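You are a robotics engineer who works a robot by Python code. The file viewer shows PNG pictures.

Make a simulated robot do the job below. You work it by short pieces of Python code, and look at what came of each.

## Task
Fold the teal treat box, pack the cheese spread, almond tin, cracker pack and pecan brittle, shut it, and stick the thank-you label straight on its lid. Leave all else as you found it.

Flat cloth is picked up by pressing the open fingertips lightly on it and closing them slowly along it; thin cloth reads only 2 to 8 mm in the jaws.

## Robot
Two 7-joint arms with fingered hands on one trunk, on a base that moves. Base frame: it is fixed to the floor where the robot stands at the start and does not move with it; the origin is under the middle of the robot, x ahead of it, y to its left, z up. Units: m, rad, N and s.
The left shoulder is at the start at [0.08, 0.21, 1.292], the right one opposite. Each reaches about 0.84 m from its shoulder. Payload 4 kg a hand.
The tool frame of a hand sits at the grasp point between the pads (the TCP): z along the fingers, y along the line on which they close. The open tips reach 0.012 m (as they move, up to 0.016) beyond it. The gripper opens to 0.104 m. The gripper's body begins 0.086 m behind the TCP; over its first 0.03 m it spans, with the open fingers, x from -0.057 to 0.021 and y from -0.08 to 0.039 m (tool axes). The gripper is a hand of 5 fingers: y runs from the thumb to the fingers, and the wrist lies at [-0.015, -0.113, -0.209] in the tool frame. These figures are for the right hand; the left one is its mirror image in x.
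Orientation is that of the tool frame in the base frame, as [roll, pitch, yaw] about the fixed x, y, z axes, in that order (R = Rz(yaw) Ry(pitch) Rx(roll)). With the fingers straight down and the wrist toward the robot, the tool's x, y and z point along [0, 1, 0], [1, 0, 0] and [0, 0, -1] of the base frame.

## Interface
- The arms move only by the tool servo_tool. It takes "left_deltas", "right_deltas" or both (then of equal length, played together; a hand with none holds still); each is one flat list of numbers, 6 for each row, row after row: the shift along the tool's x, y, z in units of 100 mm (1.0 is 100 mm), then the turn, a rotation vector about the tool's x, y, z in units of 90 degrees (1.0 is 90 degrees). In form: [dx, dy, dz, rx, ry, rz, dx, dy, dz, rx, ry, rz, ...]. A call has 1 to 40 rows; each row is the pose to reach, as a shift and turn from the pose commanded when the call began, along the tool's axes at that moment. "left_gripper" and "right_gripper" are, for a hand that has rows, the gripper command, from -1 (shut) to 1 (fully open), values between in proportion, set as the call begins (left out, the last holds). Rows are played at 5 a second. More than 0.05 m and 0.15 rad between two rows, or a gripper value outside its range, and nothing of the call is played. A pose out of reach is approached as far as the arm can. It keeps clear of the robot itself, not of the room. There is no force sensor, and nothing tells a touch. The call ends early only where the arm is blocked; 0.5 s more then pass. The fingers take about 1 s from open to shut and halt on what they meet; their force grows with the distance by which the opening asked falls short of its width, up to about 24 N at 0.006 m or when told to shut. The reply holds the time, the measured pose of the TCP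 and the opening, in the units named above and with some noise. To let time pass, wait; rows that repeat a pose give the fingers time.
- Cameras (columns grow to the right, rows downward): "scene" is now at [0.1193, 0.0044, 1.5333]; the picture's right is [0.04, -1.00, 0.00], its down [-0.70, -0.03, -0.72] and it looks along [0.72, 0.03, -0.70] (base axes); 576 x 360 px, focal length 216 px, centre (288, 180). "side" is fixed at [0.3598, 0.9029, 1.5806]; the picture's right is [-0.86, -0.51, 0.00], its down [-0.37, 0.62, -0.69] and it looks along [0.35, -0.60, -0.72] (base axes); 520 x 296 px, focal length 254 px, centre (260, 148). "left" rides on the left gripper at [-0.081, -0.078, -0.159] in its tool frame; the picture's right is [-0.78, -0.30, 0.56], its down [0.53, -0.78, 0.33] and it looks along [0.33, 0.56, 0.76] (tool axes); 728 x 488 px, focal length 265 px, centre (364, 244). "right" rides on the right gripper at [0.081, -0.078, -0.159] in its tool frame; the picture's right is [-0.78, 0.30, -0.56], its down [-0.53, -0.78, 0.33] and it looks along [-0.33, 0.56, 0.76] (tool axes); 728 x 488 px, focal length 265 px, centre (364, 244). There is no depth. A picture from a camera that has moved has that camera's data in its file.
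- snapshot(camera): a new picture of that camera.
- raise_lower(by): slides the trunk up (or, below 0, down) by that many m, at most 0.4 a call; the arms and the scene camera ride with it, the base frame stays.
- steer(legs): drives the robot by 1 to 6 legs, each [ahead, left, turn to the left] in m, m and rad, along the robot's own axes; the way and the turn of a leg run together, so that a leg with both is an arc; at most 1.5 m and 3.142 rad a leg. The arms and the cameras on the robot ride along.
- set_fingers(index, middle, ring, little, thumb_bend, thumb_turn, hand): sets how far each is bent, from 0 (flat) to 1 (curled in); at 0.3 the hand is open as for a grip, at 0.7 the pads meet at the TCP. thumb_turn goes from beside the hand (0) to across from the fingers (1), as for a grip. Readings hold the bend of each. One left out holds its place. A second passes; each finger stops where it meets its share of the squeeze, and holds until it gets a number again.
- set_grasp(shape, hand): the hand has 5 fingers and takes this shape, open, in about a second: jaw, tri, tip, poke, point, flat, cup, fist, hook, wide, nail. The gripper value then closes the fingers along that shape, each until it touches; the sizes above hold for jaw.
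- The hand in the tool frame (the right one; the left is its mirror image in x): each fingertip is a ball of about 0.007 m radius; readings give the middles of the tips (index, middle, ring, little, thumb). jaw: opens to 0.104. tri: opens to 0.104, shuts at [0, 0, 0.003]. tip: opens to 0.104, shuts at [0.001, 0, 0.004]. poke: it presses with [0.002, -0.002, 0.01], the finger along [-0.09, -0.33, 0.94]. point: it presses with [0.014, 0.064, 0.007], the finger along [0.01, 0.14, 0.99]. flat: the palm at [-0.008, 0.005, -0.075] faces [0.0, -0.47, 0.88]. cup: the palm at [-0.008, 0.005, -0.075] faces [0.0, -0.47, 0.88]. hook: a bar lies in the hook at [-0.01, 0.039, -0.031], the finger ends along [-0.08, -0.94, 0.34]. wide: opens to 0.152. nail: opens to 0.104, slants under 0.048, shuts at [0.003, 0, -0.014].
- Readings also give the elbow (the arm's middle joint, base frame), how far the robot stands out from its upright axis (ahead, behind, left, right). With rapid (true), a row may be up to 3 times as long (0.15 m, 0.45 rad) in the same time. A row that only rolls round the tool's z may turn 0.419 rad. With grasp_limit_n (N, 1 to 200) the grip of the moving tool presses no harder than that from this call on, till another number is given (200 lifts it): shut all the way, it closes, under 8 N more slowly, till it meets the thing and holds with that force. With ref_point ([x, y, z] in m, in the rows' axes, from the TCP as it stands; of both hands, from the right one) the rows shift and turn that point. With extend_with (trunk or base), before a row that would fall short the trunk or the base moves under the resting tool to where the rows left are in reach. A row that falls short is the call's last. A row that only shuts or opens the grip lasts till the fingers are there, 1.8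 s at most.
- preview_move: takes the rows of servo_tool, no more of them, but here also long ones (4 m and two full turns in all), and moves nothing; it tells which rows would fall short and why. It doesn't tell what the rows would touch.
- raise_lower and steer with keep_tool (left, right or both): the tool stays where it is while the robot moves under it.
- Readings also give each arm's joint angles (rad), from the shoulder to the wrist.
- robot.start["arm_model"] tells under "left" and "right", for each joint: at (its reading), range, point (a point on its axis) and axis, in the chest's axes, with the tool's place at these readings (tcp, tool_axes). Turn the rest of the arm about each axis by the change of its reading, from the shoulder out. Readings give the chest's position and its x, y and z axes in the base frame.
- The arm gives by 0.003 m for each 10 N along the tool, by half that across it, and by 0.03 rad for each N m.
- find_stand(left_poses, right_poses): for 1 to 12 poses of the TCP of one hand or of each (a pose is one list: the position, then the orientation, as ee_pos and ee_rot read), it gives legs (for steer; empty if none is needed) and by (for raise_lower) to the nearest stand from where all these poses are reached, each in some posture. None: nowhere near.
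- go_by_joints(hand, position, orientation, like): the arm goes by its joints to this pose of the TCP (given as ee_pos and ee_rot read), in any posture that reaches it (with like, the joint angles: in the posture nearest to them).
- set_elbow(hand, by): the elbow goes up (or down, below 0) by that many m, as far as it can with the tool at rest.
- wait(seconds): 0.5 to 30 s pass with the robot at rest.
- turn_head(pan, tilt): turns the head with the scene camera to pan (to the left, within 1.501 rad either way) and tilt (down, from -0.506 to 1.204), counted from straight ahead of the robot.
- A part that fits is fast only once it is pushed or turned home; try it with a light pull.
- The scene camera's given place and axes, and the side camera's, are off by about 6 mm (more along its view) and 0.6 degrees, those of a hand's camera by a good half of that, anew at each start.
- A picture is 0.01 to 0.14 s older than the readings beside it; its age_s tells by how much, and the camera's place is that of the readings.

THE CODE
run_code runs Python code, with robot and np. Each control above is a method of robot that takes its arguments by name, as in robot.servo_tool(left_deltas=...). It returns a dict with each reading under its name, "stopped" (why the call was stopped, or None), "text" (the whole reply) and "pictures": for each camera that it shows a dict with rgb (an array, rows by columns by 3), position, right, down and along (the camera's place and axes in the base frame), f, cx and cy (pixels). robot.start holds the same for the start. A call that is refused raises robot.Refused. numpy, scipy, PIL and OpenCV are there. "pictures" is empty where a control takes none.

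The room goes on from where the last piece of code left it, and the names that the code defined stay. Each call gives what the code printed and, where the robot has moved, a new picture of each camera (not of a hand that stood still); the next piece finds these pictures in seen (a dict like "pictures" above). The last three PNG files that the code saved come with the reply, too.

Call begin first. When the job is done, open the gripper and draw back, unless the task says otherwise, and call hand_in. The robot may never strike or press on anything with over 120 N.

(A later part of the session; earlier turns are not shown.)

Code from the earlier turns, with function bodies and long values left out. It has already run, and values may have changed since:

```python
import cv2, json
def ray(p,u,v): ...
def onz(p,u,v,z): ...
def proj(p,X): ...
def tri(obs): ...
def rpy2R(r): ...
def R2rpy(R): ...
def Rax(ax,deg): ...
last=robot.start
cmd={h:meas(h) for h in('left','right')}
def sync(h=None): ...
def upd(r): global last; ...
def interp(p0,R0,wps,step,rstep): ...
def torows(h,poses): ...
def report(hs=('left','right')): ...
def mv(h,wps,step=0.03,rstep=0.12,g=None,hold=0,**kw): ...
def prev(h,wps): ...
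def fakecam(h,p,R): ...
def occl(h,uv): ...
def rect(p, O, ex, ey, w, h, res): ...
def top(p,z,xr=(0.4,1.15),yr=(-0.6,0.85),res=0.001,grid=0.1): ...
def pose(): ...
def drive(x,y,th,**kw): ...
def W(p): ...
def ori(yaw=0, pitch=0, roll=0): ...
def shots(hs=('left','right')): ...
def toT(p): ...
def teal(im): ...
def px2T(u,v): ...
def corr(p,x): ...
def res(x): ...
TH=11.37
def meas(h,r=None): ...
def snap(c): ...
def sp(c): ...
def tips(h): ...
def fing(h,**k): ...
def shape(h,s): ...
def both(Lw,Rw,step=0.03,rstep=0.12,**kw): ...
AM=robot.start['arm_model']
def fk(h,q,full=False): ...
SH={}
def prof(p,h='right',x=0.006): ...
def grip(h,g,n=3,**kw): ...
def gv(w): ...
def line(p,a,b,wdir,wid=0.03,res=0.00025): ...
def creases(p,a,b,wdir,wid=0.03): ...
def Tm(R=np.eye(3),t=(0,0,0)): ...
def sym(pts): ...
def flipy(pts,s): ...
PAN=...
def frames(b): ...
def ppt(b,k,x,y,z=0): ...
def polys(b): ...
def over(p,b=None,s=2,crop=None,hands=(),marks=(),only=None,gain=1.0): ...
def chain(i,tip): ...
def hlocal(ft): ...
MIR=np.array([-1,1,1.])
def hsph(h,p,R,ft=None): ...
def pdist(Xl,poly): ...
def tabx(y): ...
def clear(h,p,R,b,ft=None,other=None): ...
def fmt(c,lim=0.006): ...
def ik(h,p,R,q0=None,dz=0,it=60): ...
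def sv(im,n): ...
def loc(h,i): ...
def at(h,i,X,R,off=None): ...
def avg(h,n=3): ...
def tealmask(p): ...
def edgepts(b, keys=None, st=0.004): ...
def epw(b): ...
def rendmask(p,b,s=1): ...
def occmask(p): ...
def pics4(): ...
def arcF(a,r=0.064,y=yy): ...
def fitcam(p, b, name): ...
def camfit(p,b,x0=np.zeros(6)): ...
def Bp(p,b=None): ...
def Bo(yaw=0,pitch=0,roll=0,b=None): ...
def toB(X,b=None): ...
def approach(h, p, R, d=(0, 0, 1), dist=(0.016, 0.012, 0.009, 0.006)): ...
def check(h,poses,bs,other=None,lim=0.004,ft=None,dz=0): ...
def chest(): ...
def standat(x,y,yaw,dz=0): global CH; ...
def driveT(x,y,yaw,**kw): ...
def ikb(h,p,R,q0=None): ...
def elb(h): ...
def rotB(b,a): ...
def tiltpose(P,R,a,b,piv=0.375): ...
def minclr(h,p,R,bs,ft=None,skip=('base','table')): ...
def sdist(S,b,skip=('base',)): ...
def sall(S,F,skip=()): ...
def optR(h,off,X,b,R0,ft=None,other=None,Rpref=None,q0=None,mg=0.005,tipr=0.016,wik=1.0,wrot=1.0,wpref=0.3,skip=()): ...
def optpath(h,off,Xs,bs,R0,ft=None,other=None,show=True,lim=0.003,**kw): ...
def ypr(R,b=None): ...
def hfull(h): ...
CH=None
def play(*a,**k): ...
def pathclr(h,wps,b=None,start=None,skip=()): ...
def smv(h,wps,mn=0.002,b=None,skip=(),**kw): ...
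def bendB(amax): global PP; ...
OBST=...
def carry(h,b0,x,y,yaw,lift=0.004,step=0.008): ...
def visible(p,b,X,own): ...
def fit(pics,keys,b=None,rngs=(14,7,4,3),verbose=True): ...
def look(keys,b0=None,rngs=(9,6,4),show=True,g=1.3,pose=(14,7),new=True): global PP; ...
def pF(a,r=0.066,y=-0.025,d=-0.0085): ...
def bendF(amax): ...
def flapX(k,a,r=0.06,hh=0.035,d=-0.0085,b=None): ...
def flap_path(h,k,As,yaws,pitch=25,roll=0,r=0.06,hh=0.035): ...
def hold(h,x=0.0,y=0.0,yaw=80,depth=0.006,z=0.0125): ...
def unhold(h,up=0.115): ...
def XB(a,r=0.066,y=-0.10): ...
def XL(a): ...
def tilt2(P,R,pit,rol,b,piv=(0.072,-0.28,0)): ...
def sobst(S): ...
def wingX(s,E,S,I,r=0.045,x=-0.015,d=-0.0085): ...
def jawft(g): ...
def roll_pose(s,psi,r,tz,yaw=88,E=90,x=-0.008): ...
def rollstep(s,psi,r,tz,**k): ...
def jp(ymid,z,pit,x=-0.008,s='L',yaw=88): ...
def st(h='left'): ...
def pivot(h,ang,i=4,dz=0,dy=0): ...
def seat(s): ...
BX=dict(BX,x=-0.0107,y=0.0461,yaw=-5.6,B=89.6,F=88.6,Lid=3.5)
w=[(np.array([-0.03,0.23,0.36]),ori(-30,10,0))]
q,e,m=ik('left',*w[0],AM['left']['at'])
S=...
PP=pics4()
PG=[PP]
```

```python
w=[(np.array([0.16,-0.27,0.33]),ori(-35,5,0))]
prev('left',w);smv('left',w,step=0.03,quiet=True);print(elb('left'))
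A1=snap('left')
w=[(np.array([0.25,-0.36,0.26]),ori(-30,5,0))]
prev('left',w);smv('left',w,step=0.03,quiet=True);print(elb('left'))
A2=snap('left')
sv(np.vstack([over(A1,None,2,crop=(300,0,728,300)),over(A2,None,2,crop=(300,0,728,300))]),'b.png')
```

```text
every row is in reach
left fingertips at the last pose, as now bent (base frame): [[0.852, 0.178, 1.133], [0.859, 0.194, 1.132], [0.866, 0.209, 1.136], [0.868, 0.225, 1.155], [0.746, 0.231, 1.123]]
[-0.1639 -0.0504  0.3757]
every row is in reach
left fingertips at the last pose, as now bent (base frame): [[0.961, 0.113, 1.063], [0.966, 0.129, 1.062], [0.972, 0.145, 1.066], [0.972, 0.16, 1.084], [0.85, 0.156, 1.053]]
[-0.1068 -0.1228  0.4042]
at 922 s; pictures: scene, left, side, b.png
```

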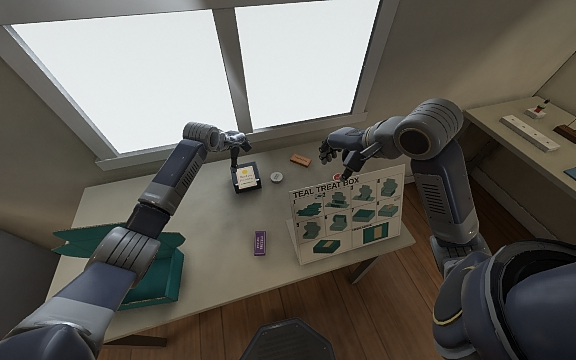

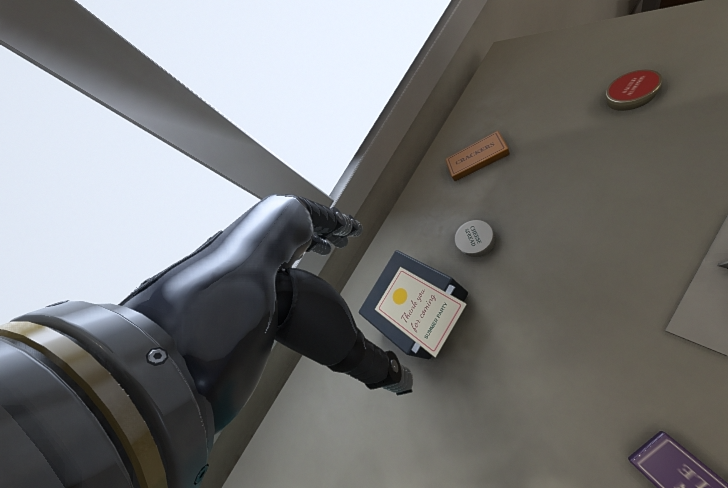

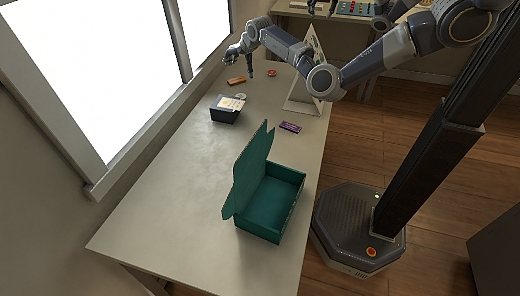

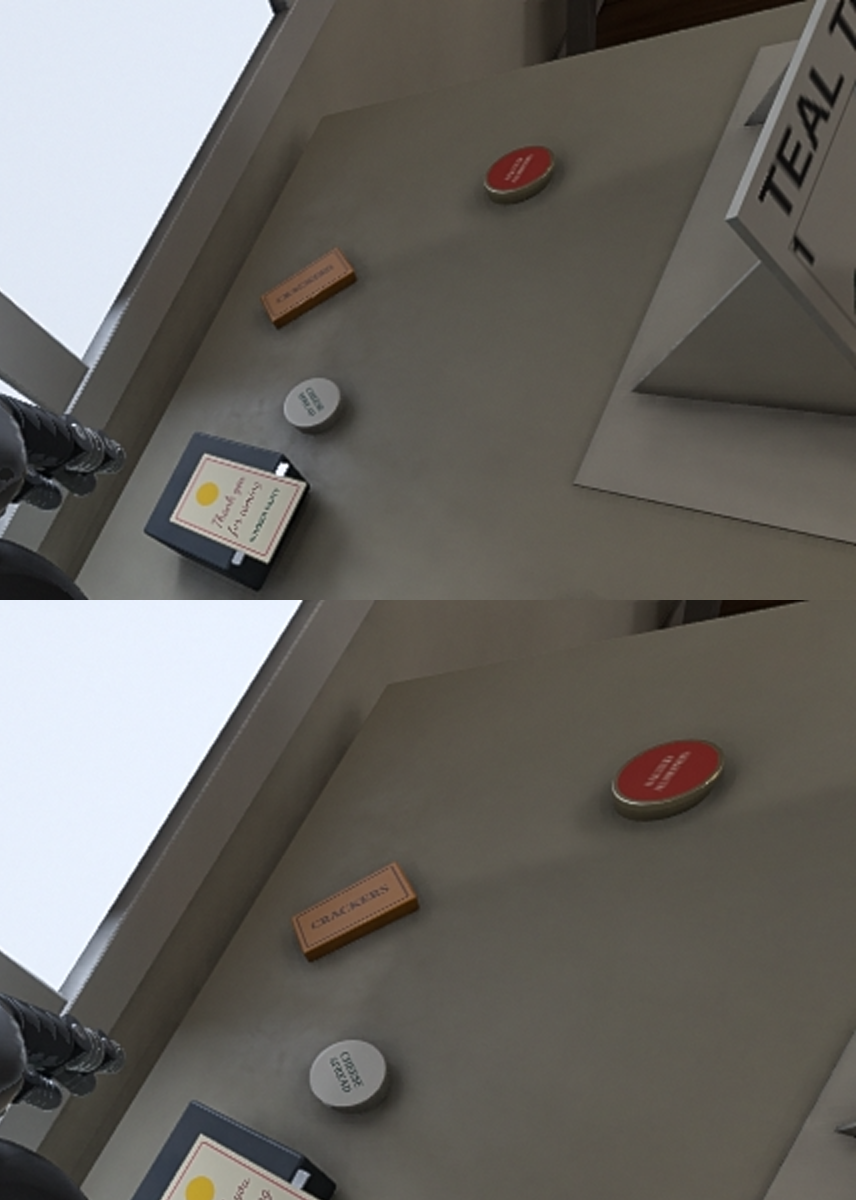

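```python
def a1(u,v): return (A1,300+u/2,v/2)
def a2(u,v): return (A2,300+u/2,(v-600)/2)
L0,R0_,S0,D0=PG[0]
print('cheese',tri([a1(312.5,402),a2(348,1073),(R0_,315.5,227.5),(L0,437.5,181.5)]))
for c in [((262,297),(292,920)),((338,248),(396,862)),((355,268),(418,897)),((277,322),(307,952))]:
    print('cr',tri([a1(*c[0]),a2(*c[1])]))
print('tin',tri([a1(519,170),a2(667,773),(D0,271.5,71.5)]))
print('card TL',tri([a1(728,218),(R0_,270,236),(L0,516,102)]))
print('card base BL',onz(*a1(575,485),0),onz(L0,526,211,0),'FL',onz(L0,662,243,0),onz(R0_,150,355,0),'BR',onz(*a1(760,48),0))
print('card TR',tri([(R0_,470,443),(S0,404,165)]))
ims=[]
for P_,z in ((A1,0.02),(A2,0.02)):
    ims.append(top(P_,z,(0.18,0.50),(-0.85,-0.25),0.0006,0.05))
sv(np.clip(np.vstack(ims)*1.4,0,255).astype(np.uint8),'b.png')
```

```text
cheese (array([ 0.3229, -0.4941,  0.0252]), [array([-0.3,  0.4]), array([-0.5,  0.4]), array([ 0.1, -0.1]), array([ 0.7, -0.5])])
cr (array([ 0.4433, -0.6063,  0.0371]), [array([-0.1,  0. ]), array([0.1, 0. ])])
cr (array([ 0.3964, -0.693 ,  0.0159]), [array([-0.1,  0.1]), array([ 0.2, -0.1])])
cr (array([ 0.3395, -0.6381,  0.0495]), [array([-0.4,  0.2]), array([ 0.5, -0.2])])
cr (array([ 0.4311, -0.595 ,  0.0062]), [array([-0.5,  0. ]), array([ 0.6, -0. ])])
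tin (array([ 0.2476, -0.7776,  0.02  ]), [array([-0.4,  0.2]), array([-0.1, -0.3]), array([0.1, 0. ])])
card TL (array([ 0.0622, -0.4866,  0.2649]), [array([ 0.6, -0.3]), array([ 0.3, -0.2]), array([0. , 0.4])])
card base BL [ 0.1023 -0.485   0.    ] [ 0.1037 -0.488   0.    ] FL [-0.0865 -0.4932  0.    ] [-0.0875 -0.4932  0.    ] BR [ 0.1202 -0.9058  0.    ]
card TR (array([ 0.0706, -0.897 ,  0.2708]), [array([-1.7,  1.2]), array([-0. , -0.9])])
at 922 s; pictures: b.png
```

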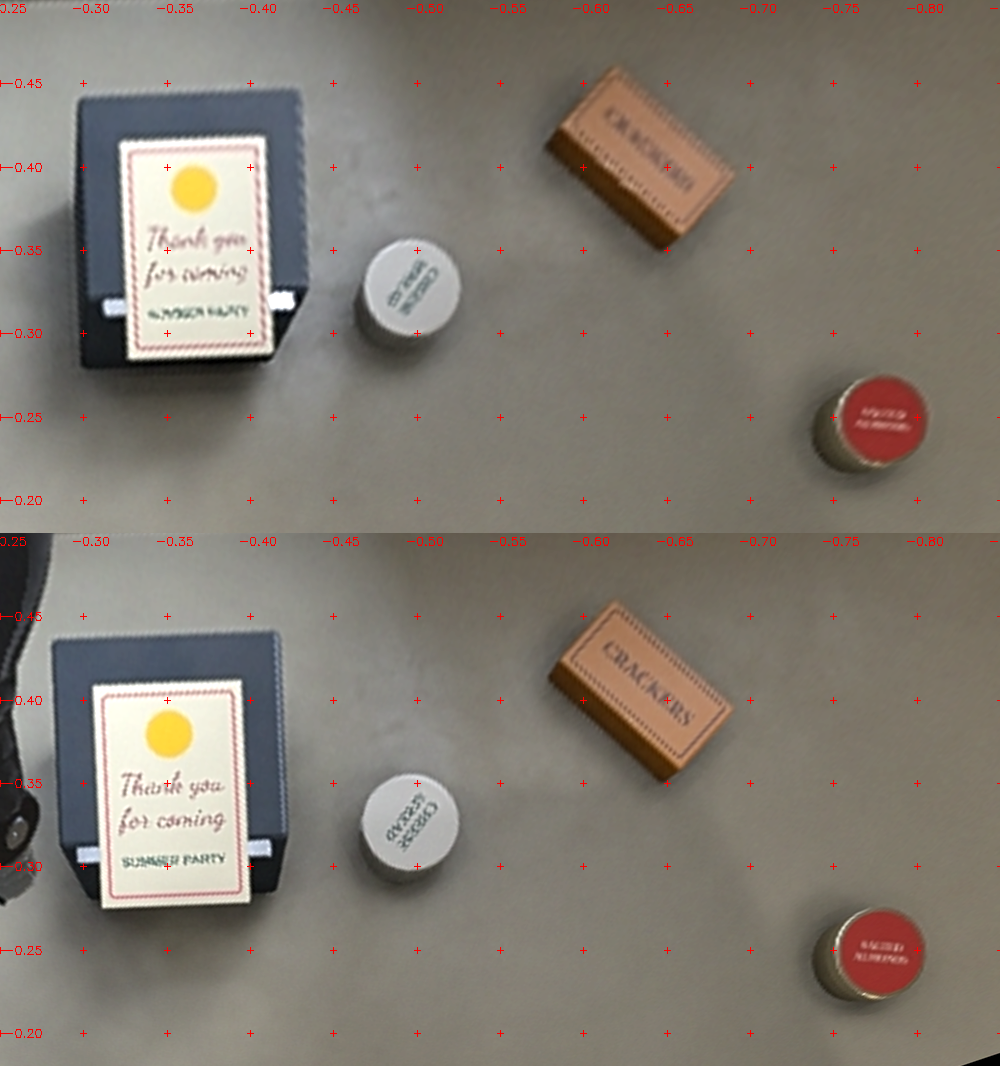

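```python
sv(np.clip(np.hstack([top(P_,0.016,(-0.06,0.11),(-0.45,-0.29),0.0003,0.02) for P_ in (L0,R0_)])*1.4,0,255).astype(np.uint8),'b.png')
print(SH.keys())
def trift(g):
    return np.array([[0.0085,g/2+0.007,0.0037],[-0.0088,g/2+0.007,0.004],[-0.0253,-0.0077,-0.0548],[-0.0362,-0.0088,-0.060],[0.0005,-g/2-0.008,0.002]])
Fb=frames(BX)
def boxclr(h,x,y,yaw,pit,rol,g,z=0.0165):
    S,N=hsph(h,Bp((x,y,z)),Bo(yaw,pit,rol),trift(round(g,3)))
    m=1
    for dz in (0,0.03,0.06):
        S2=S.copy();S2[:,2]+=dz;m=min(m,sall(S2,Fb,('base',)).min())
    return m
for yaw,rol in ((-90,0),(-90,10),(-70,0),(-45,0),(0,0)):
    print('yaw',yaw,'roll',rol)
    for x in (0.035,0.025,0.015,0,-0.015,-0.025,-0.035):
        print('  x %.3f'%x,[int(boxclr('left',x,y,yaw,0,rol,0.064)*1000) for y in (0.07,0.06,0.05,0.04,0,-0.04,-0.05,-0.06,-0.07)])
```

```text
dict_keys(['jaw', 'nail', 'point', 'poke', 'flat', 'hook', ('nail', 0.048), ('nail', 0.035), ('nail', 0.02), ('nail', 0.0), ('jaw', 0.03), ('jaw', 0.0)])
yaw -90 roll 0
  x 0.035 [-26, -27, -28, -28, -31, -33, -33, -33, -33]
  x 0.025 [-17, -18, -18, -18, -22, -23, -23, -23, -23]
  x 0.015 [-11, -9, -8, -8, -12, -13, -13, -13, -13]
  x 0.000 [-11, -9, 0, 6, 2, 1, -1, -9, -9]
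  x -0.015 [-11, -9, 0, 10, 16, 8, -1, -8, -9]
  x -0.025 [-11, -9, 0, 10, 48, 8, -1, -8, -9]
  x -0.035 [-12, -9, 0, 10, 28, 8, -1, -8, -9]
yaw -90 roll 10
  x 0.035 [-12, -9, -5, -5, -5, -5, -5, -9, -9]
  x 0.025 [-12, -9, 0, 4, 4, 4, -1, -9, -9]
  x 0.015 [-12, -9, 0, 10, 14, 8, -1, -8, -9]
  x 0.000 [-12, -9, 0, 10, 48, 8, -1, -8, -9]
  x -0.015 [-12, -9, 0, 10, 37, 8, -1, -8, -9]
  x -0.025 [-12, -9, 0, 10, 23, 8, -1, -8, -9]
  x -0.035 [-12, -9, 0, 10, 15, 8, -1, -8, -9]
yaw -70 roll 0
  x 0.035 [-17, -17, -17, -17, -17, -17, -17, -17, -17]
  x 0.025 [-12, -12, -12, -12, -12, -12, -12, -12, -12]
  x 0.015 [-11, -6, -2, -2, -2, -2, -2, -4, -9]
  x 0.000 [-11, -6, 3, 12, 12, 12, 5, -4, -9]
  x -0.015 [-11, -6, 3, 13, 51, 15, 5, -4, -9]
  x -0.025 [-11, -6, 3, 13, 22, 15, 5, -4, -9]
  x -0.035 [-11, -6, 3, 12, 12, 12, 5, -4, -9]
yaw -45 roll 0
  x 0.035 [-14, -14, -14, -14, -14, -14, -14, -14, -14]
  x 0.025 [-6, -6, -6, -6, -6, -6, -6, -6, -6]
  x 0.015 [-3, 3, 3, 3, 3, 3, 3, 3, -3]
  x 0.000 [-3, 6, 16, 18, 18, 18, 16, 6, -3]
  x -0.015 [-3, 6, 14, 14, 14, 14, 14, 6, -3]
  x -0.025 [-3, 4, 4, 4, 4, 4, 4, 4, -3]
  x -0.035 [-5, -5, -5, -5, -5, -5, -5, -5, -5]
yaw 0 roll 0
  x 0.035 [-9, -9, -9, -9, -9, -9, -9, -9, -9]
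  x 0.025 [-9, -9, -9, -9, -9, -9, -9, -9, -9]
  x 0.015 [-6, -4, -4, -4, -4, -4, -4, -4, -4]
  x 0.000 [-6, 2, 10, 10, 10, 10, 10, 10, 10]
  x -0.015 [-6, 0, 0, 0, 0, 0, 0, 0, 0]
  x -0.025 [-10, -10, -10, -10, -10, -10, -10, -10, -10]
  x -0.035 [-10, -10, -10, -10, -10, -10, -10, -10, -10]
at 922 s; pictures: b.png
```

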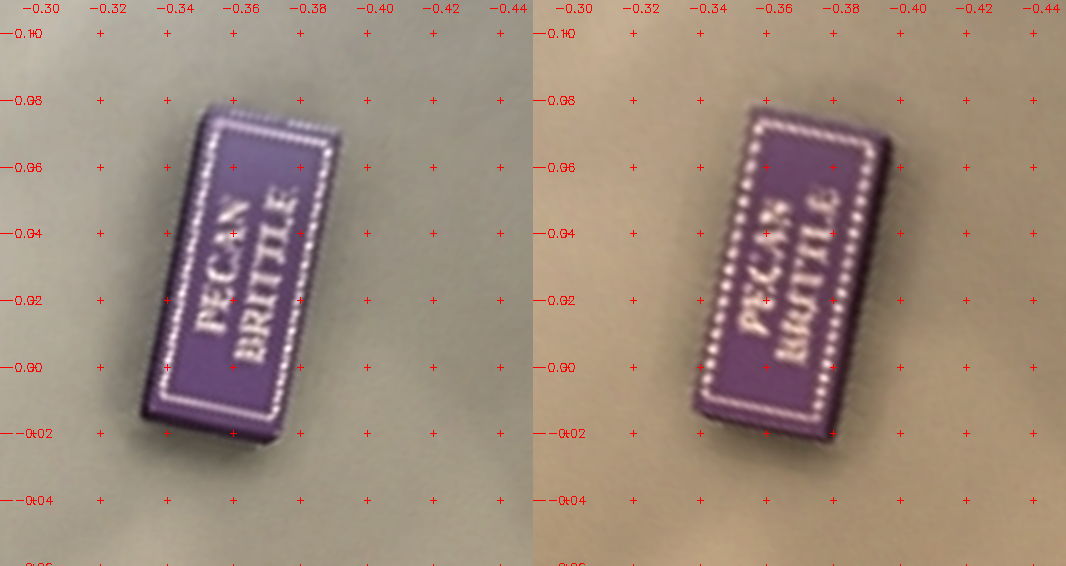

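```python
A=np.array
OB0=[OBST[0],OBST[1],(A([0.015,-0.695,0.003]),A([0.105,0.212,0.003]),2.2),(A([0.0,-0.695,0.045]),A([0.085,0.212,0.045]),2.2),(A([0.02,-0.695,0.135]),A([0.055,0.212,0.045]),2.2),(A([0.045,-0.695,0.228]),A([0.032,0.212,0.047]),2.2),(A([0.335,-0.355,0.04]),A([0.078,0.063,0.042]),2.2)]
GD={'cheese':(A([0.323,-0.494,0.0125]),A([0.0285,0.0285,0.0125]),0),'tin':(A([0.2476,-0.7776,0.01]),A([0.0265,0.0265,0.01]),0),'cracker':(A([0.4095,-0.6385,0.009]),A([0.0475,0.024,0.009]),47.6),'pecan':(A([0.028,-0.3645,0.006]),A([0.047,0.020,0.006]),-10.8)}
def setob(*ex):
    global OBST
    OBST=OB0+[v for k,v in GD.items() if k not in ex]
def armS(h,q):
    c0,C=chest();pts=fk(h,q,True)[2]@C.T+c0
    a=[list(pts[5]*(1-t)+pts[3]*t)+[0.052] for t in np.linspace(0,1,14)]+[list(pts[1]*(1-t)+pts[3]*t)+[0.06] for t in np.linspace(0,1,12)]
    return A(a),pts
def evalst(h,st_,p,R,ft=None):
    global CH
    standat(*st_)
    out=[]
    for seed in (AM[h]['at'],[0.5,0.3,-0.5,1.4,0.6,-1.4,-0.3],[0.3,0.9,-1.2,1.2,1.0,-1.2,-0.5]):
        q,e,m=ik(h,p,R,seed);S,pts=armS(h,q)
        out.append('e%.3f m%.2f d%.2f elb%s clr%.3f'%(e,m,np.linalg.norm(pts[5]-pts[1]),pts[3].round(2),sobst(S).min()))
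    CH=None
    S,N=hsph(h,p,R,ft);S=S[S[:,2]>0.03];d=sobst(S)
    print(st_,'hand %.3f'%d.min(),' | '.join(out))
setob('cheese')
for st_ in [(-0.31,-0.47,-3,0.03),(-0.31,-0.40,-20,0.03),(-0.33,-0.36,-30,0.03)]:
    evalst('left',st_,A([0.323,-0.494,0.0135]),ori(-30,0,0),trift(0.08))
setob('tin')
for st_ in [(-0.30,-0.42,-35,0.03),(-0.29,-0.40,-50,0.03),(-0.28,-0.45,-50,0.05),(-0.28,-0.50,-40,0.08)]:
  for yw in (-70,-90):
    evalst('left',st_,A([0.2476,-0.7776,0.0135]),ori(yw,0,0),trift(0.08))
setob('cracker')
for st_ in [(-0.30,-0.42,-35,0.0),(-0.29,-0.45,-30,0.0),(-0.28,-0.45,-50,0.0)]:
    evalst('left',st_,A([0.4095,-0.6385,0.0135]),ori(-42.4,0,0),trift(0.07))
print(last['stands out'])
```

```text
(-0.31, -0.47, -3, 0.03) hand 0.023 e0.000 m0.51 d0.57 elb[-0.04 -0.31  0.29] clr0.068 | e0.000 m0.51 d0.57 elb[-0.02 -0.28  0.3 ] clr0.078 | e0.000 m0.51 d0.57 elb[-0.   -0.26  0.32] clr0.089
(-0.31, -0.4, -20, 0.03) hand 0.023 e0.000 m0.78 d0.53 elb[-0.03 -0.28  0.26] clr0.079 | e0.000 m0.78 d0.53 elb[-0.01 -0.25  0.27] clr0.091 | e0.000 m0.78 d0.53 elb[ 0.02 -0.22  0.29] clr0.091
(-0.33, -0.36, -30, 0.03) hand 0.023 e0.000 m0.79 d0.53 elb[-0.03 -0.27  0.26] clr0.080 | e0.000 m0.79 d0.53 elb[-0.01 -0.25  0.26] clr0.091 | e0.000 m0.79 d0.53 elb[ 0.03 -0.21  0.29] clr0.091
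(-0.3, -0.42, -35, 0.03) hand 0.024 e0.000 m0.27 d0.59 elb[ 0.04 -0.45  0.32] clr-0.027 | e0.000 m0.27 d0.59 elb[ 0.06 -0.44  0.32] clr-0.016 | e0.000 m0.27 d0.59 elb[ 0.08 -0.43  0.34] clr0.001
(-0.3, -0.42, -35, 0.03) hand 0.024 e0.025 m0.00 d0.60 elb[ 0.07 -0.47  0.36] clr0.017 | e0.200 m0.00 d0.60 elb[ 0.07 -0.49  0.39] clr0.047 | e0.012 m0.00 d0.60 elb[ 0.07 -0.46  0.36] clr0.018
(-0.29, -0.4, -50, 0.03) hand 0.024 e0.000 m0.70 d0.55 elb[ 0.04 -0.43  0.27] clr-0.042 | e0.000 m0.70 d0.55 elb[ 0.06 -0.42  0.27] clr-0.019 | e0.000 m0.70 d0.55 elb[ 0.11 -0.4   0.3 ] clr0.016
(-0.29, -0.4, -50, 0.03) hand 0.024 e0.000 m0.50 d0.57 elb[ 0.06 -0.45  0.29] clr-0.032 | e0.000 m0.50 d0.57 elb[ 0.09 -0.43  0.3 ] clr-0.006 | e0.000 m0.50 d0.57 elb[ 0.12 -0.42  0.31] clr0.027
(-0.28, -0.45, -50, 0.05) hand 0.024 e0.000 m0.87 d0.52 elb[ 0.02 -0.45  0.26] clr-0.055 | e0.000 m0.87 d0.52 elb[ 0.05 -0.43  0.27] clr-0.034 | e0.000 m0.87 d0.52 elb[ 0.1  -0.4   0.29] clr0.010
(-0.28, -0.45, -50, 0.05) hand 0.024 e0.000 m0.71 d0.54 elb[ 0.05 -0.46  0.28] clr-0.048 | e0.000 m0.71 d0.54 elb[ 0.07 -0.44  0.29] clr-0.020 | e0.000 m0.71 d0.54 elb[ 0.12 -0.42  0.31] clr0.026
(-0.28, -0.5, -40, 0.08) hand 0.024 e0.000 m0.72 d0.54 elb[ 0.02 -0.46  0.3 ] clr-0.045 | e0.000 m0.72 d0.54 elb[ 0.04 -0.44  0.31] clr-0.034 | e0.000 m0.72 d0.54 elb[ 0.08 -0.42  0.33] clr0.004
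(-0.28, -0.5, -40, 0.08) hand 0.024 e0.000 m0.53 d0.57 elb[ 0.05 -0.48  0.32] clr-0.022 | e0.000 m0.53 d0.57 elb[ 0.07 -0.46  0.32] clr-0.008 | e0.000 m0.53 d0.57 elb[ 0.1  -0.44  0.34] clr0.021
(-0.3, -0.42, -35, 0.0) hand 0.003 e0.000 m0.28 d0.59 elb[ 0.09 -0.4   0.3 ] clr0.025 | e0.000 m0.28 d0.59 elb[ 0.1  -0.38  0.3 ] clr0.046 | e0.000 m0.28 d0.59 elb[ 0.12 -0.37  0.32] clr0.069
(-0.29, -0.45, -30, 0.0) hand 0.003 e0.000 m0.35 d0.58 elb[ 0.08 -0.41  0.29] clr0.019 | e0.000 m0.35 d0.58 elb[ 0.1  -0.39  0.3 ] clr0.043 | e0.000 m0.35 d0.58 elb[ 0.12 -0.37  0.31] clr0.068
(-0.28, -0.45, -50, 0.0) hand 0.003 e0.000 m0.90 d0.52 elb[ 0.06 -0.44  0.23] clr-0.016 | e0.000 m0.90 d0.52 elb[ 0.08 -0.4   0.23] clr0.021 | e0.000 m0.90 d0.52 elb[ 0.12 -0.35  0.26] clr0.073
[0.76, 0.27, 0.329, 0.464]
at 922 s; pictures: none, as the robot has not moved
```

```python
setob()
p,R=cmd['right'];w=[(p+[0.03,-0.03,0.07],ori(15,20,0))];prev('right',w)
mv('right',w,step=0.03,quiet=True);print(elb('right'),last['right_joint angles'])
smv('left',[(A([0.13,-0.27,0.30]),ori(-20,0,0))],step=0.03,quiet=True)
shape('left','tri');grip('left',gv(0.08),n=3)
driveT(-0.315,-0.40,-20)
upd(robot.raise_lower(by=-0.07));sync();report()
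print(elb('left'),elb('right'),chest()[0])
for h in('left','right'): print(h,sobst(hfull(h)[0]).min())
print(np.array(last['left_fingertips']))
```

```text
every row is in reach
right fingertips at the last pose, as now bent (base frame): [[0.758, -0.136, 1.297], [0.767, -0.151, 1.297], [0.773, -0.166, 1.301], [0.777, -0.18, 1.314], [0.71, -0.166, 1.277]]
[-0.2545 -0.7755  0.3883] [0.974, 0.876, -0.674, 2.185, 0.918, -1.632, 0.18]
None [ 0.3574 -0.0148 -0.144 ]
left pos [ 0.2476 -0.4779  0.2322] err mm [0. 0. 0.] rot err deg [0. 0. 0.] gap 0.0809
right pos [ 0.0487 -0.7728  0.4212] err mm [0. 0. 0.] rot err deg [0. 0. 0.] gap 0.0456
[ 0.0052 -0.1942  0.2828] [-0.2663 -0.8454  0.3165] [-0.3132 -0.4051  0.5237]
left 0.11247048599273882
right 0.1241655253142794
[[-0.0087  0.0471  0.0038]
 [ 0.0086  0.0479  0.0041]
 [ 0.0253 -0.008  -0.0553]
 [ 0.0366 -0.0078 -0.0622]
 [ 0.0002 -0.0482  0.0033]]
at 932 s; pictures: scene, right, left, side
```

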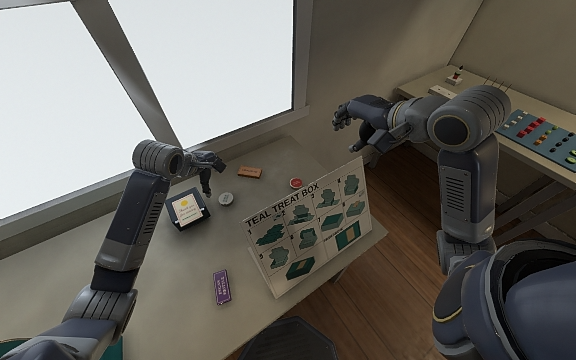

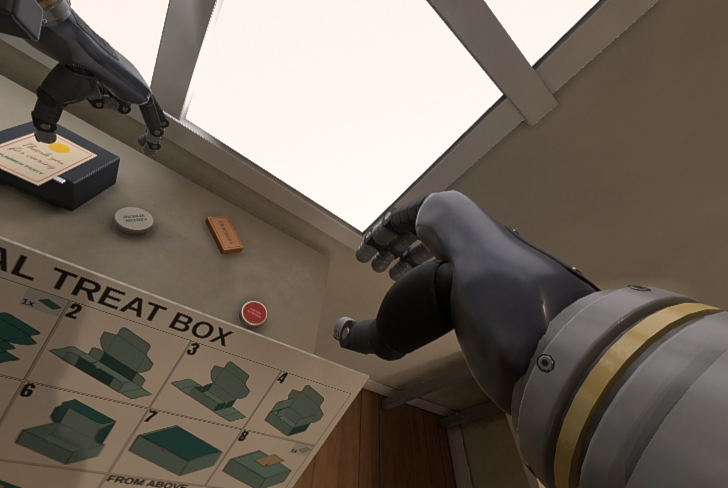

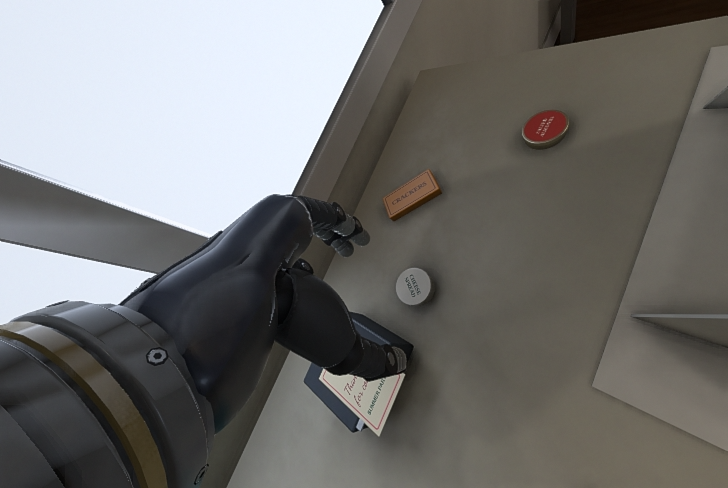

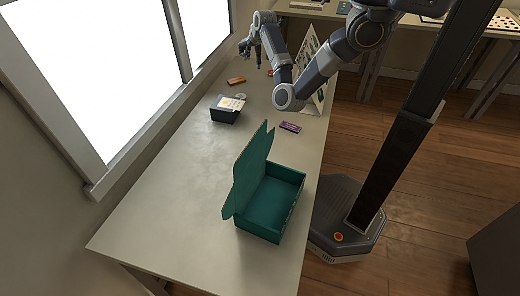

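```python
B1=snap('left');B1r=snap('right');B1s=snap('scene')
setob('cheese')
Rc=ori(-30,0,0);C0=A([0.323,-0.494,0])
smv('left',[(C0+[0,0,0.17],Rc),(C0+[0,0,0.075],Rc)],step=0.025,quiet=True,hold=1)
B2=snap('left');print(elb('left'),sobst(hfull('left')[0]).min())
def circ(c,r,z,n=36): return [A([c[0]+r*np.cos(t),c[1]+r*np.sin(t),z]) for t in np.linspace(0,2*np.pi,n,endpoint=False)]
def dots(p,X,s=3,crop=None,gain=1.4):
    im=over(p,None,s,gain=gain)
    for u,v in proj(p,A(X))*s-0.5: cv2.circle(im,(int(round(u)),int(round(v))),1,(255,0,0),-1)
    if crop is None:
        uv=proj(p,A(X));c=uv.mean(0);crop=(max(0,c[0]-80),max(0,c[1]-80),max(0,c[0]-80)+160,max(0,c[1]-80)+160)
    out=np.zeros((int(round((crop[3]-crop[1])*s)),int(round((crop[2]-crop[0])*s)),3),np.uint8)
    t=im[int(crop[1]*s):int(crop[1]*s)+out.shape[0],int(crop[0]*s):int(crop[0]*s)+out.shape[1]];out[:t.shape[0],:t.shape[1]]=t
    return out
X=circ(C0,0.0285,0.025)+circ(C0,0.0285,0.0)
sv(np.hstack([dots(P_,X) for P_ in (B2,B1,B1r)]),'b.png')
```

```text
[ 0.0038 -0.2215  0.28  ] 0.03600975309387263
at 934 s; pictures: scene, left, side, b.png
```

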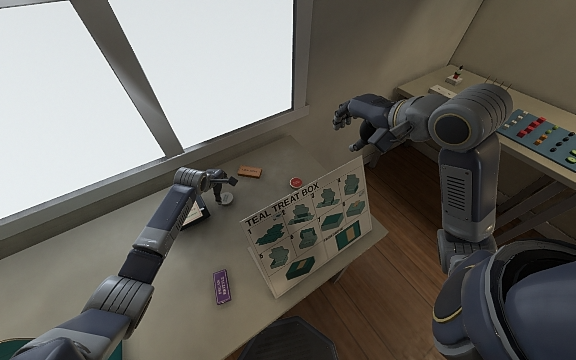

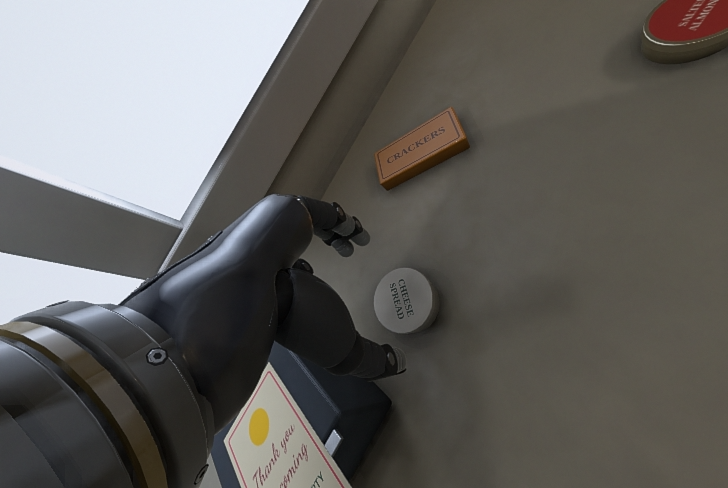

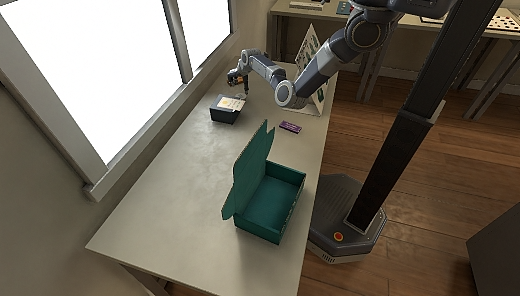

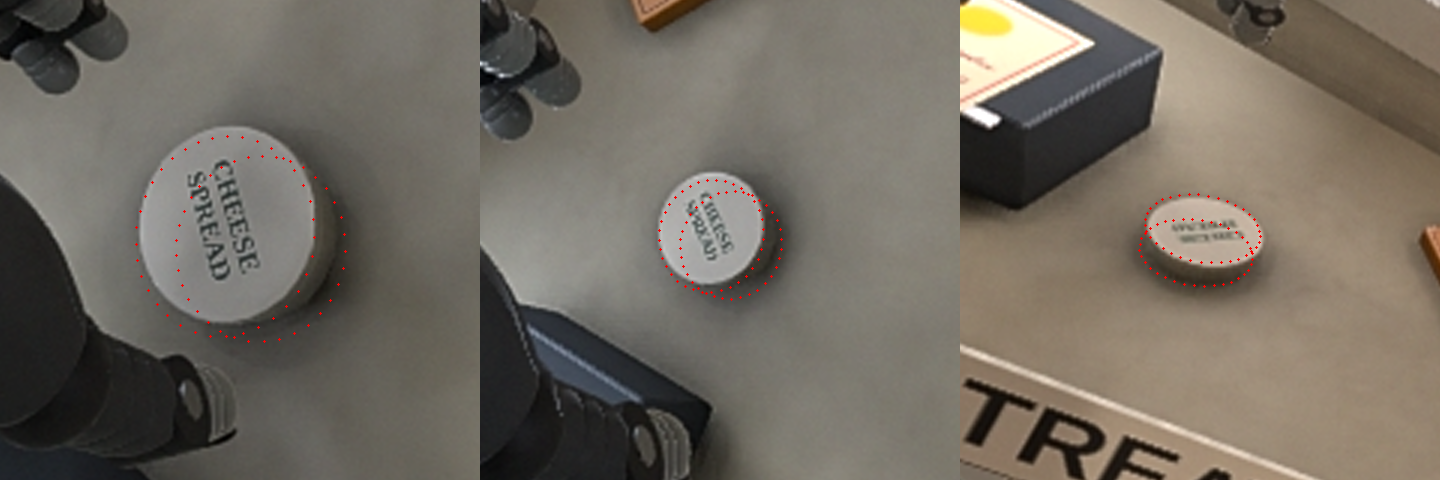

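```python
def uncrop(p,X,u,v,s=3):
    c=proj(p,A(X)).mean(0);return (p,max(0,c[0]-80)+u/s,max(0,c[1]-80)+v/s)
obs=[uncrop(B2,X,227,225),uncrop(B1,X,712-480,228),uncrop(B1r,X,1204-960,233)]
print(tri(obs),tri(obs[:2]))
for z in (0.020,0.025): print(z,[onz(*o,z).round(4) for o in obs])
c=onz(*obs[0],0.022)
X=circ(c,0.0275,0.022)+circ(c,0.0275,0.0)
sv(np.hstack([dots(P_,X) for P_ in (B2,B1,B1r)]),'b.png')
```

```text
(array([ 0.3225, -0.4966,  0.0234]), [array([0.2, 0.3]), array([0.5, 1. ]), array([ 1.2, -0.3])]) (array([ 0.3198, -0.4976,  0.0305]), [array([-0.6, -0.4]), array([0.3, 0.2])])
0.02 [array([ 0.3245, -0.4963,  0.02  ]), array([ 0.3257, -0.4977,  0.02  ]), array([ 0.3231, -0.4945,  0.02  ])]
0.025 [array([ 0.322 , -0.4969,  0.025 ]), array([ 0.3232, -0.4977,  0.025 ]), array([ 0.3192, -0.4963,  0.025 ])]
at 934 s; pictures: b.png
```

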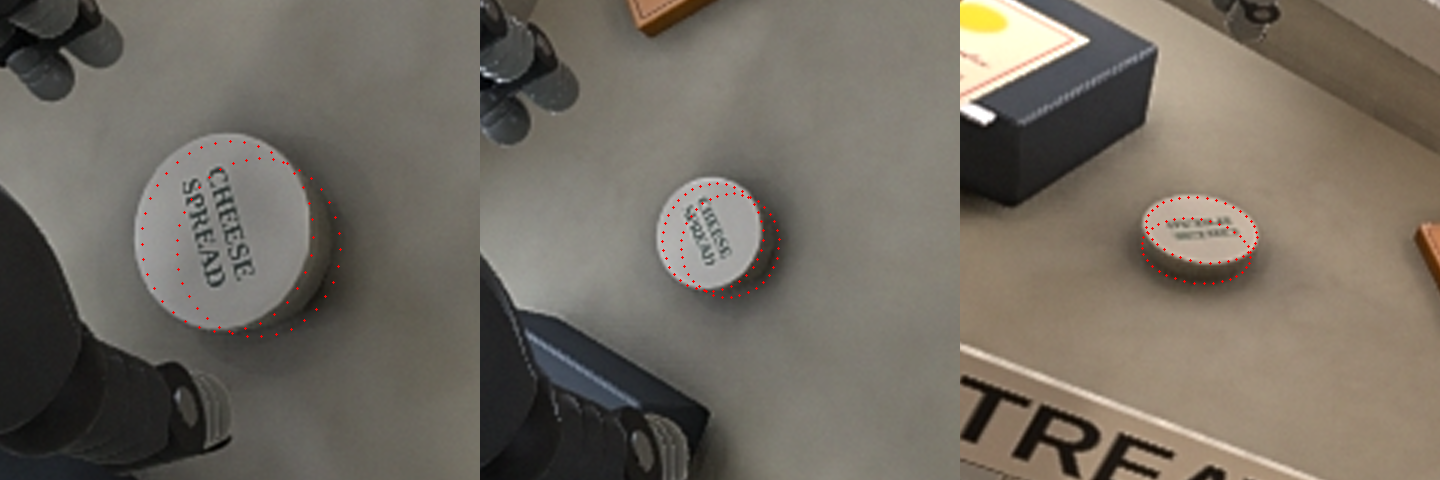

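```python
C0=A([0.3230,-0.4967,0.0155])
approach('left',C0,Rc,dist=(0.045,0.035,0.025))
smv('left',[(C0,Rc)],step=0.008,hold=1)
grip('left',-1,n=6,grasp_limit_n=10);print(last['left_finger_gap'],np.array(last['left_fingertips']).round(4)[[0,1,4]])
mv('left',[(C0+[0,0,0.03],Rc)],step=0.008,quiet=True);print(last['left_finger_gap'])
mv('left',[(C0+[0,-0.005,0.14],Rc)],step=0.02,quiet=True);print(last['left_finger_gap'])
```

```text
left bias mm [1.4 1.3 0.5] sd [0.6 0.6 0.4]
left pos [ 0.3214 -0.4975  0.014 ] err mm [-1.6 -0.8 -1.5] rot err deg [-0.1 -0.4 -0.2] gap 0.0809
0.0471 [[-0.0085  0.0293  0.0045]
 [ 0.0089  0.0303  0.0042]
 [ 0.0008 -0.0341  0.0032]]
0.0471
0.047
at 943 s; pictures: scene, left, side
```

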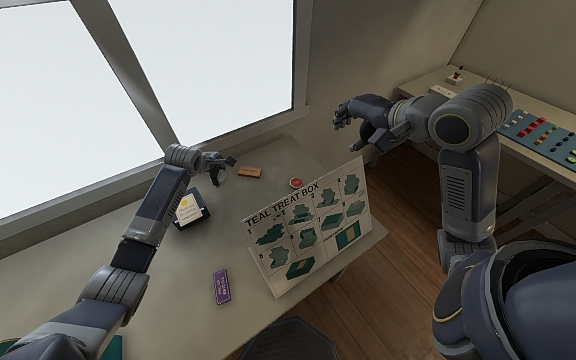

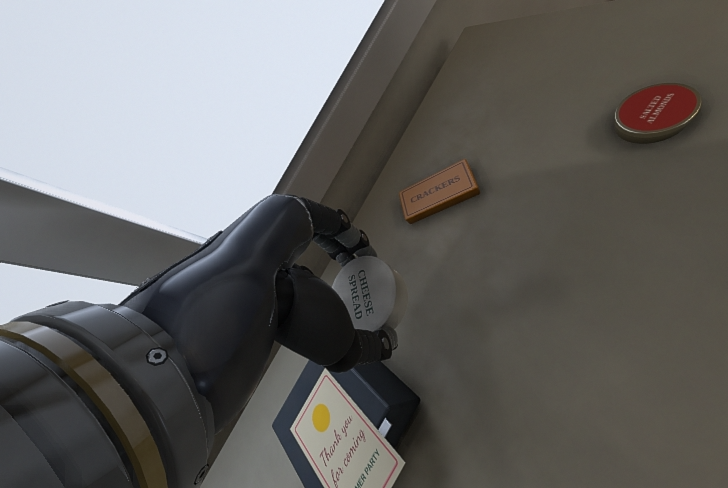

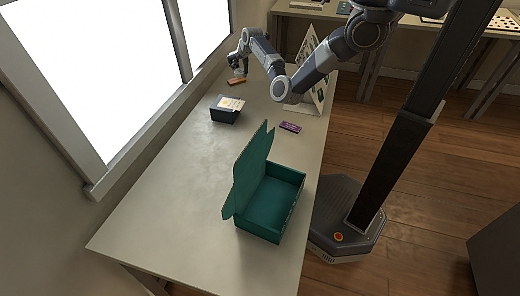

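```python
del GD['cheese'];setob()
def stT():
    x,y,t=pose();p=Rax([0,0,1],-TH)@(A([x,y,0])-W([0,0,0])*[1,1,0]);return p[0],p[1],np.degrees(t)-TH
def bodyS():
    out=[]
    for h in('left','right'):
        out.append(hfull(h)[0][::2]);out.append(armS(h,last[h+'_joint angles'])[0])
        out.append(A([list(meas(h)[0])+[0.035]]))
    return np.vstack(out)
def drvclr(x,y,yaw,turnfirst=False,dz=0):
    x0,y0,t0=stT();S0=bodyS();L=(S0[:,:3]-[x0,y0,0])@Rax([0,0,1],t0);F=frames(BX);m=1;w=None
    ts=np.linspace(0,1,25)
    if turnfirst: seq_=[(x0,y0,t0+(yaw-t0)*t) for t in ts]+[(x0+(x-x0)*t,y0+(y-y0)*t,yaw) for t in ts]
    else: seq_=[(x0+(x-x0)*t,y0+(y-y0)*t,t0) for t in ts]+[(x,y,t0+(yaw-t0)*t) for t in ts]
    for a in seq_:
        S=S0.copy();S[:,:3]=L@Rax([0,0,1],a[2]).T+[a[0],a[1],dz]
        d=sobst(S)
        for k in PAN:
            Xl=(S[:,:3]-F[k][:3,3])@F[k][:3,:3];mm=abs(Xl[:,2])<0.12
            if mm.any(): d[mm]=np.minimum(d[mm],pdist(Xl[mm],PAN[k][3])-S[mm,3])
        if d.min()<m: m=d.min();w=(np.round(a,2),S[d.argmin()].round(2))
    return round(float(m),3),w
def go(x,y,yaw,turnfirst=False,mn=0.025):
    c=drvclr(x,y,yaw,turnfirst);print('drive clearance',c)
    if c[0]<mn: raise RuntimeError('drive too near')
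    if turnfirst:
        x0,y0,_=stT();driveT(x0,y0,yaw)
    driveT(x,y,yaw)
print(stT())
smv('left',[(A([0.27,-0.47,0.22]),Rc),(A([0.15,-0.42,0.24]),ori(-20,0,0))],step=0.025,quiet=True)
print(elb('left'),last['left_finger_gap'])
print(drvclr(-0.52,-0.12,-5))
```

```text
(np.float64(-0.316962917438164), np.float64(-0.4017031843409844), np.float64(-19.620592249883853))
[-0.0798 -0.1946  0.239 ] 0.0474
(0.041, (array([ -0.52,  -0.12, -11.09]), array([-0.  , -0.07,  0.28,  0.01])))
at 946 s; pictures: scene, left, side
```

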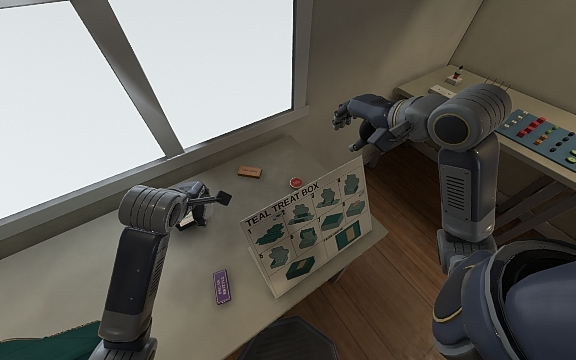

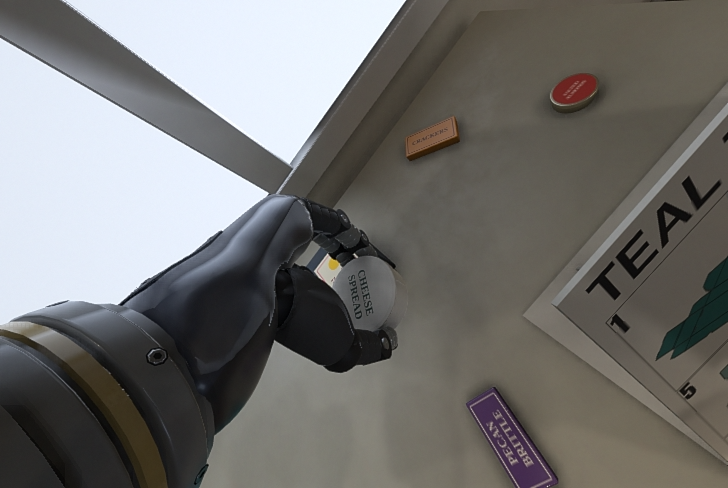

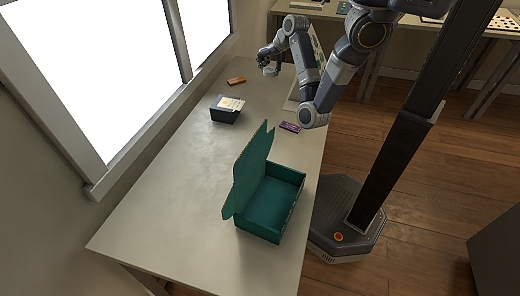

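```python
D=snap('side')
for uv in [(467,240),(520,203),(497,295)]: print(uv,onz(D,*uv,-0.8).round(2),onz(D,*uv,-0.3).round(2))
print('other table',[onz(B1s,u,v,0).round(2) for u,v in [(397,88),(440,112),(520,165),(575,200)]])
ft=np.array(last['left_fingertips'])*MIR
for yaw in (10,0,-10,-20):
    print(yaw,[[int(boxclr('left',x,y,yaw,0,0,0.058)*1000) for y in (-0.07,-0.075)] for x in (0.012,0.008,0.004,0)])
```

```text
(467, 240) [-1.14 -0.58 -0.8 ] [-0.82 -0.24 -0.3 ]
(520, 203) [-1.54 -1.01 -0.8 ] [-1.1  -0.53 -0.3 ]
(497, 295) [-1.24 -0.29 -0.8 ] [-0.89 -0.04 -0.3 ]
other table [array([ 0.58, -1.79,  0.  ]), array([ 0.26, -1.8 ,  0.  ]), array([-0.2 , -1.74,  0.  ]), array([-0.41, -1.73,  0.  ])]
10 [[2, 2], [6, 6], [10, 10], [14, 14]]
0 [[0, 0], [3, 3], [7, 7], [11, 11]]
-10 [[-1, -1], [2, 2], [6, 6], [10, 10]]
-20 [[0, 0], [3, 3], [7, 6], [11, 6]]
at 946 s; pictures: none, as the robot has not moved
```

```python
go(-0.52,-0.12,-5)
upd(robot.turn_head(pan=0.15,tilt=1.0))
Rp=Bo(3,0,0);Pp=Bp((0.003,-0.068,0.0175))
w=[(Pp+[-0.02,0,0.20],Rp),(Pp+[-0.008,0,0.10],Rp)]
print(pathclr('left',w));prev('left',w+[(Pp,Rp)])
smv('left',w,step=0.02,quiet=True,hold=1)
b=look([],rngs=(5,3),pose=None)
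print(elb('left'),last['left_finger_gap'])
```

```text
drive clearance (0.041, (array([ -0.52,  -0.12, -11.09]), array([-0.  , -0.07,  0.28,  0.01])))
None [0.1014 0.2173 0.117 ]
(np.float64(0.018387615768818748), (18, 19, 'middle1', 'box'), np.float64(0.2344181000928405))
every row is in reach
left fingertips at the last pose, as now bent (base frame): [[0.609, 0.413, 0.812], [0.608, 0.431, 0.812], [0.572, 0.442, 0.881], [0.569, 0.453, 0.887], [0.546, 0.412, 0.813]]
fit x=-10.6(0.2) y=45.3(0.3) yaw=-5.7(0.1) n [271, 187, 298, 419] med 0.38
[-0.3909  0.1184  0.2263] 0.0468
at 952 s; pictures: scene, right, left, side, b.png
```

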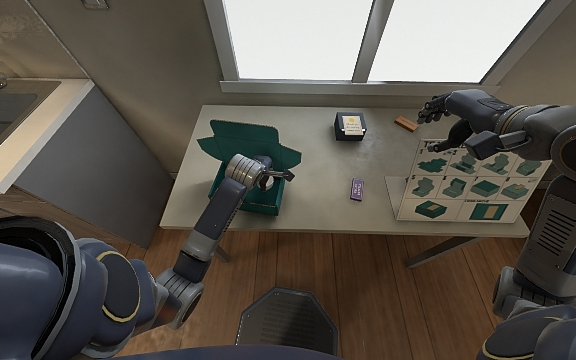

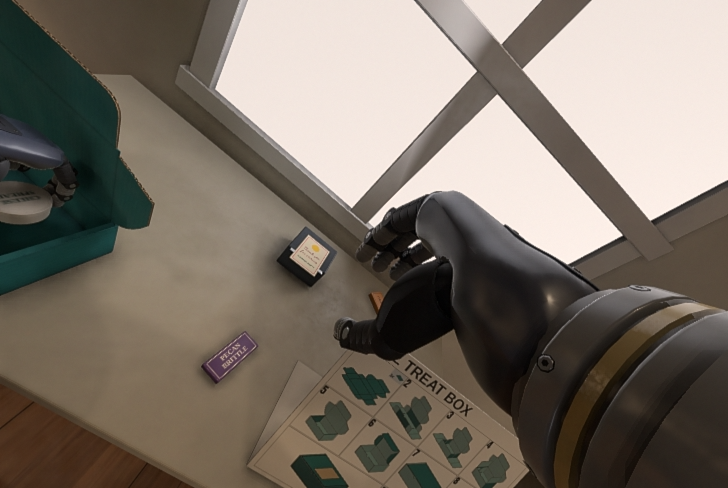

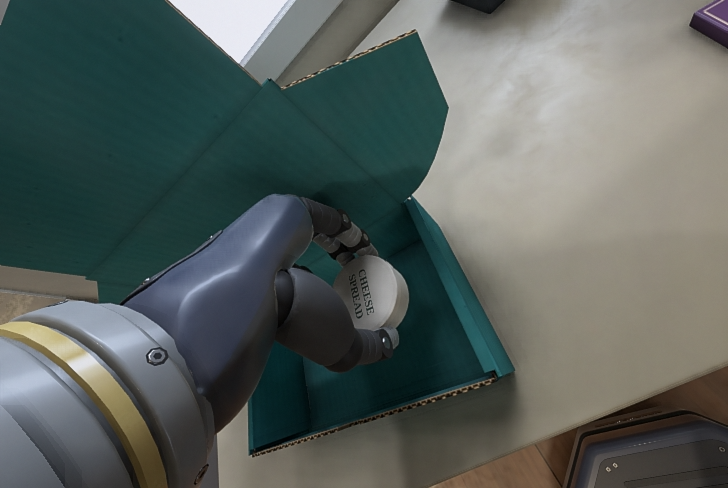

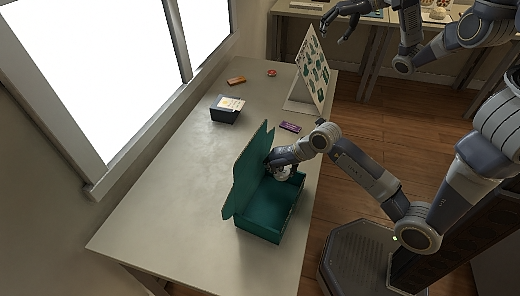

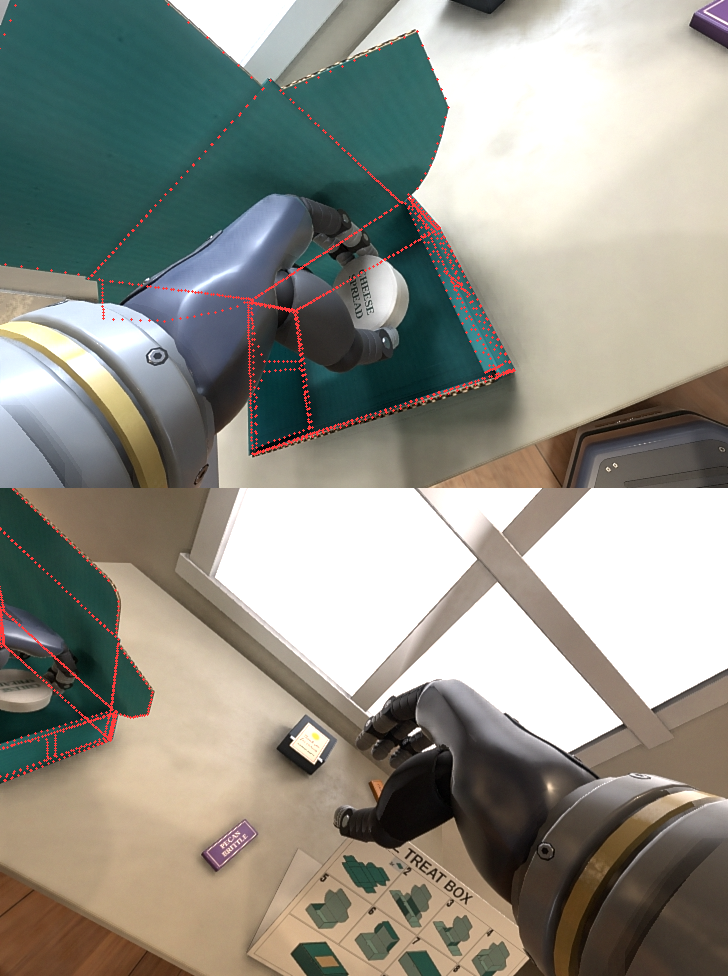

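```python
BX=dict(BX,x=-0.0106,y=0.0457,yaw=-5.7,B=89.7,Lid=3.2)
Rp=Bo(3,0,0);Pp=Bp((0.003,-0.068,0.0165))
approach('left',Pp,Rp,dist=(0.045,0.025,0.012))
smv('left',[(Pp,Rp)],step=0.004,hold=1,skip=('base',))
grip('left',gv(0.066),n=4);print(last['left_finger_gap'])
smv('left',[(Pp+[0,0,0.04],Rp)],step=0.01,quiet=True,skip=('base',),mn=0)
smv('left',[(Pp+[-0.012,0,0.10],Rp)],step=0.02,quiet=True,hold=1)
def topB(p,z,res=0.0004,hx=0.095,hy=0.135,gain=1.8):
    o=Bp((hx,hy,z));Rz=Rax([0,0,1],BX['yaw'])
    im=np.clip(rect(p,o,Rz@[0,-1.,0],Rz@[-1.,0,0],2*hy,2*hx,res)*gain,0,255).astype(np.uint8).copy()
    for x in np.arange(-0.08,0.081,0.02):
        v=int(round((hx-x)/res));cv2.putText(im,'%d'%round(x*1000),(2,v+4),0,0.4,(255,255,0),1)
        for y in np.arange(-0.12,0.121,0.02): cv2.drawMarker(im,(int(round((hy-y)/res)),v),(255,0,0),0,5,1)
    for y in np.arange(-0.12,0.121,0.02): cv2.putText(im,'%d'%round(y*1000),(int((hy-y)/res)-10,12),0,0.4,(255,255,0),1)
    return im
sv(topB(snap('left'),0.025),'b.png')
```

```text
left bias mm [ 1.2 -1.7 -1. ] sd [0.7 0.6 1.3]
left pos [-0.0132 -0.0213  0.0179] err mm [1.2 0.9 1.4] rot err deg [0.1 0.1 0.2] gap 0.0468
0.0664
at 960 s; pictures: scene, left, side, b.png
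```

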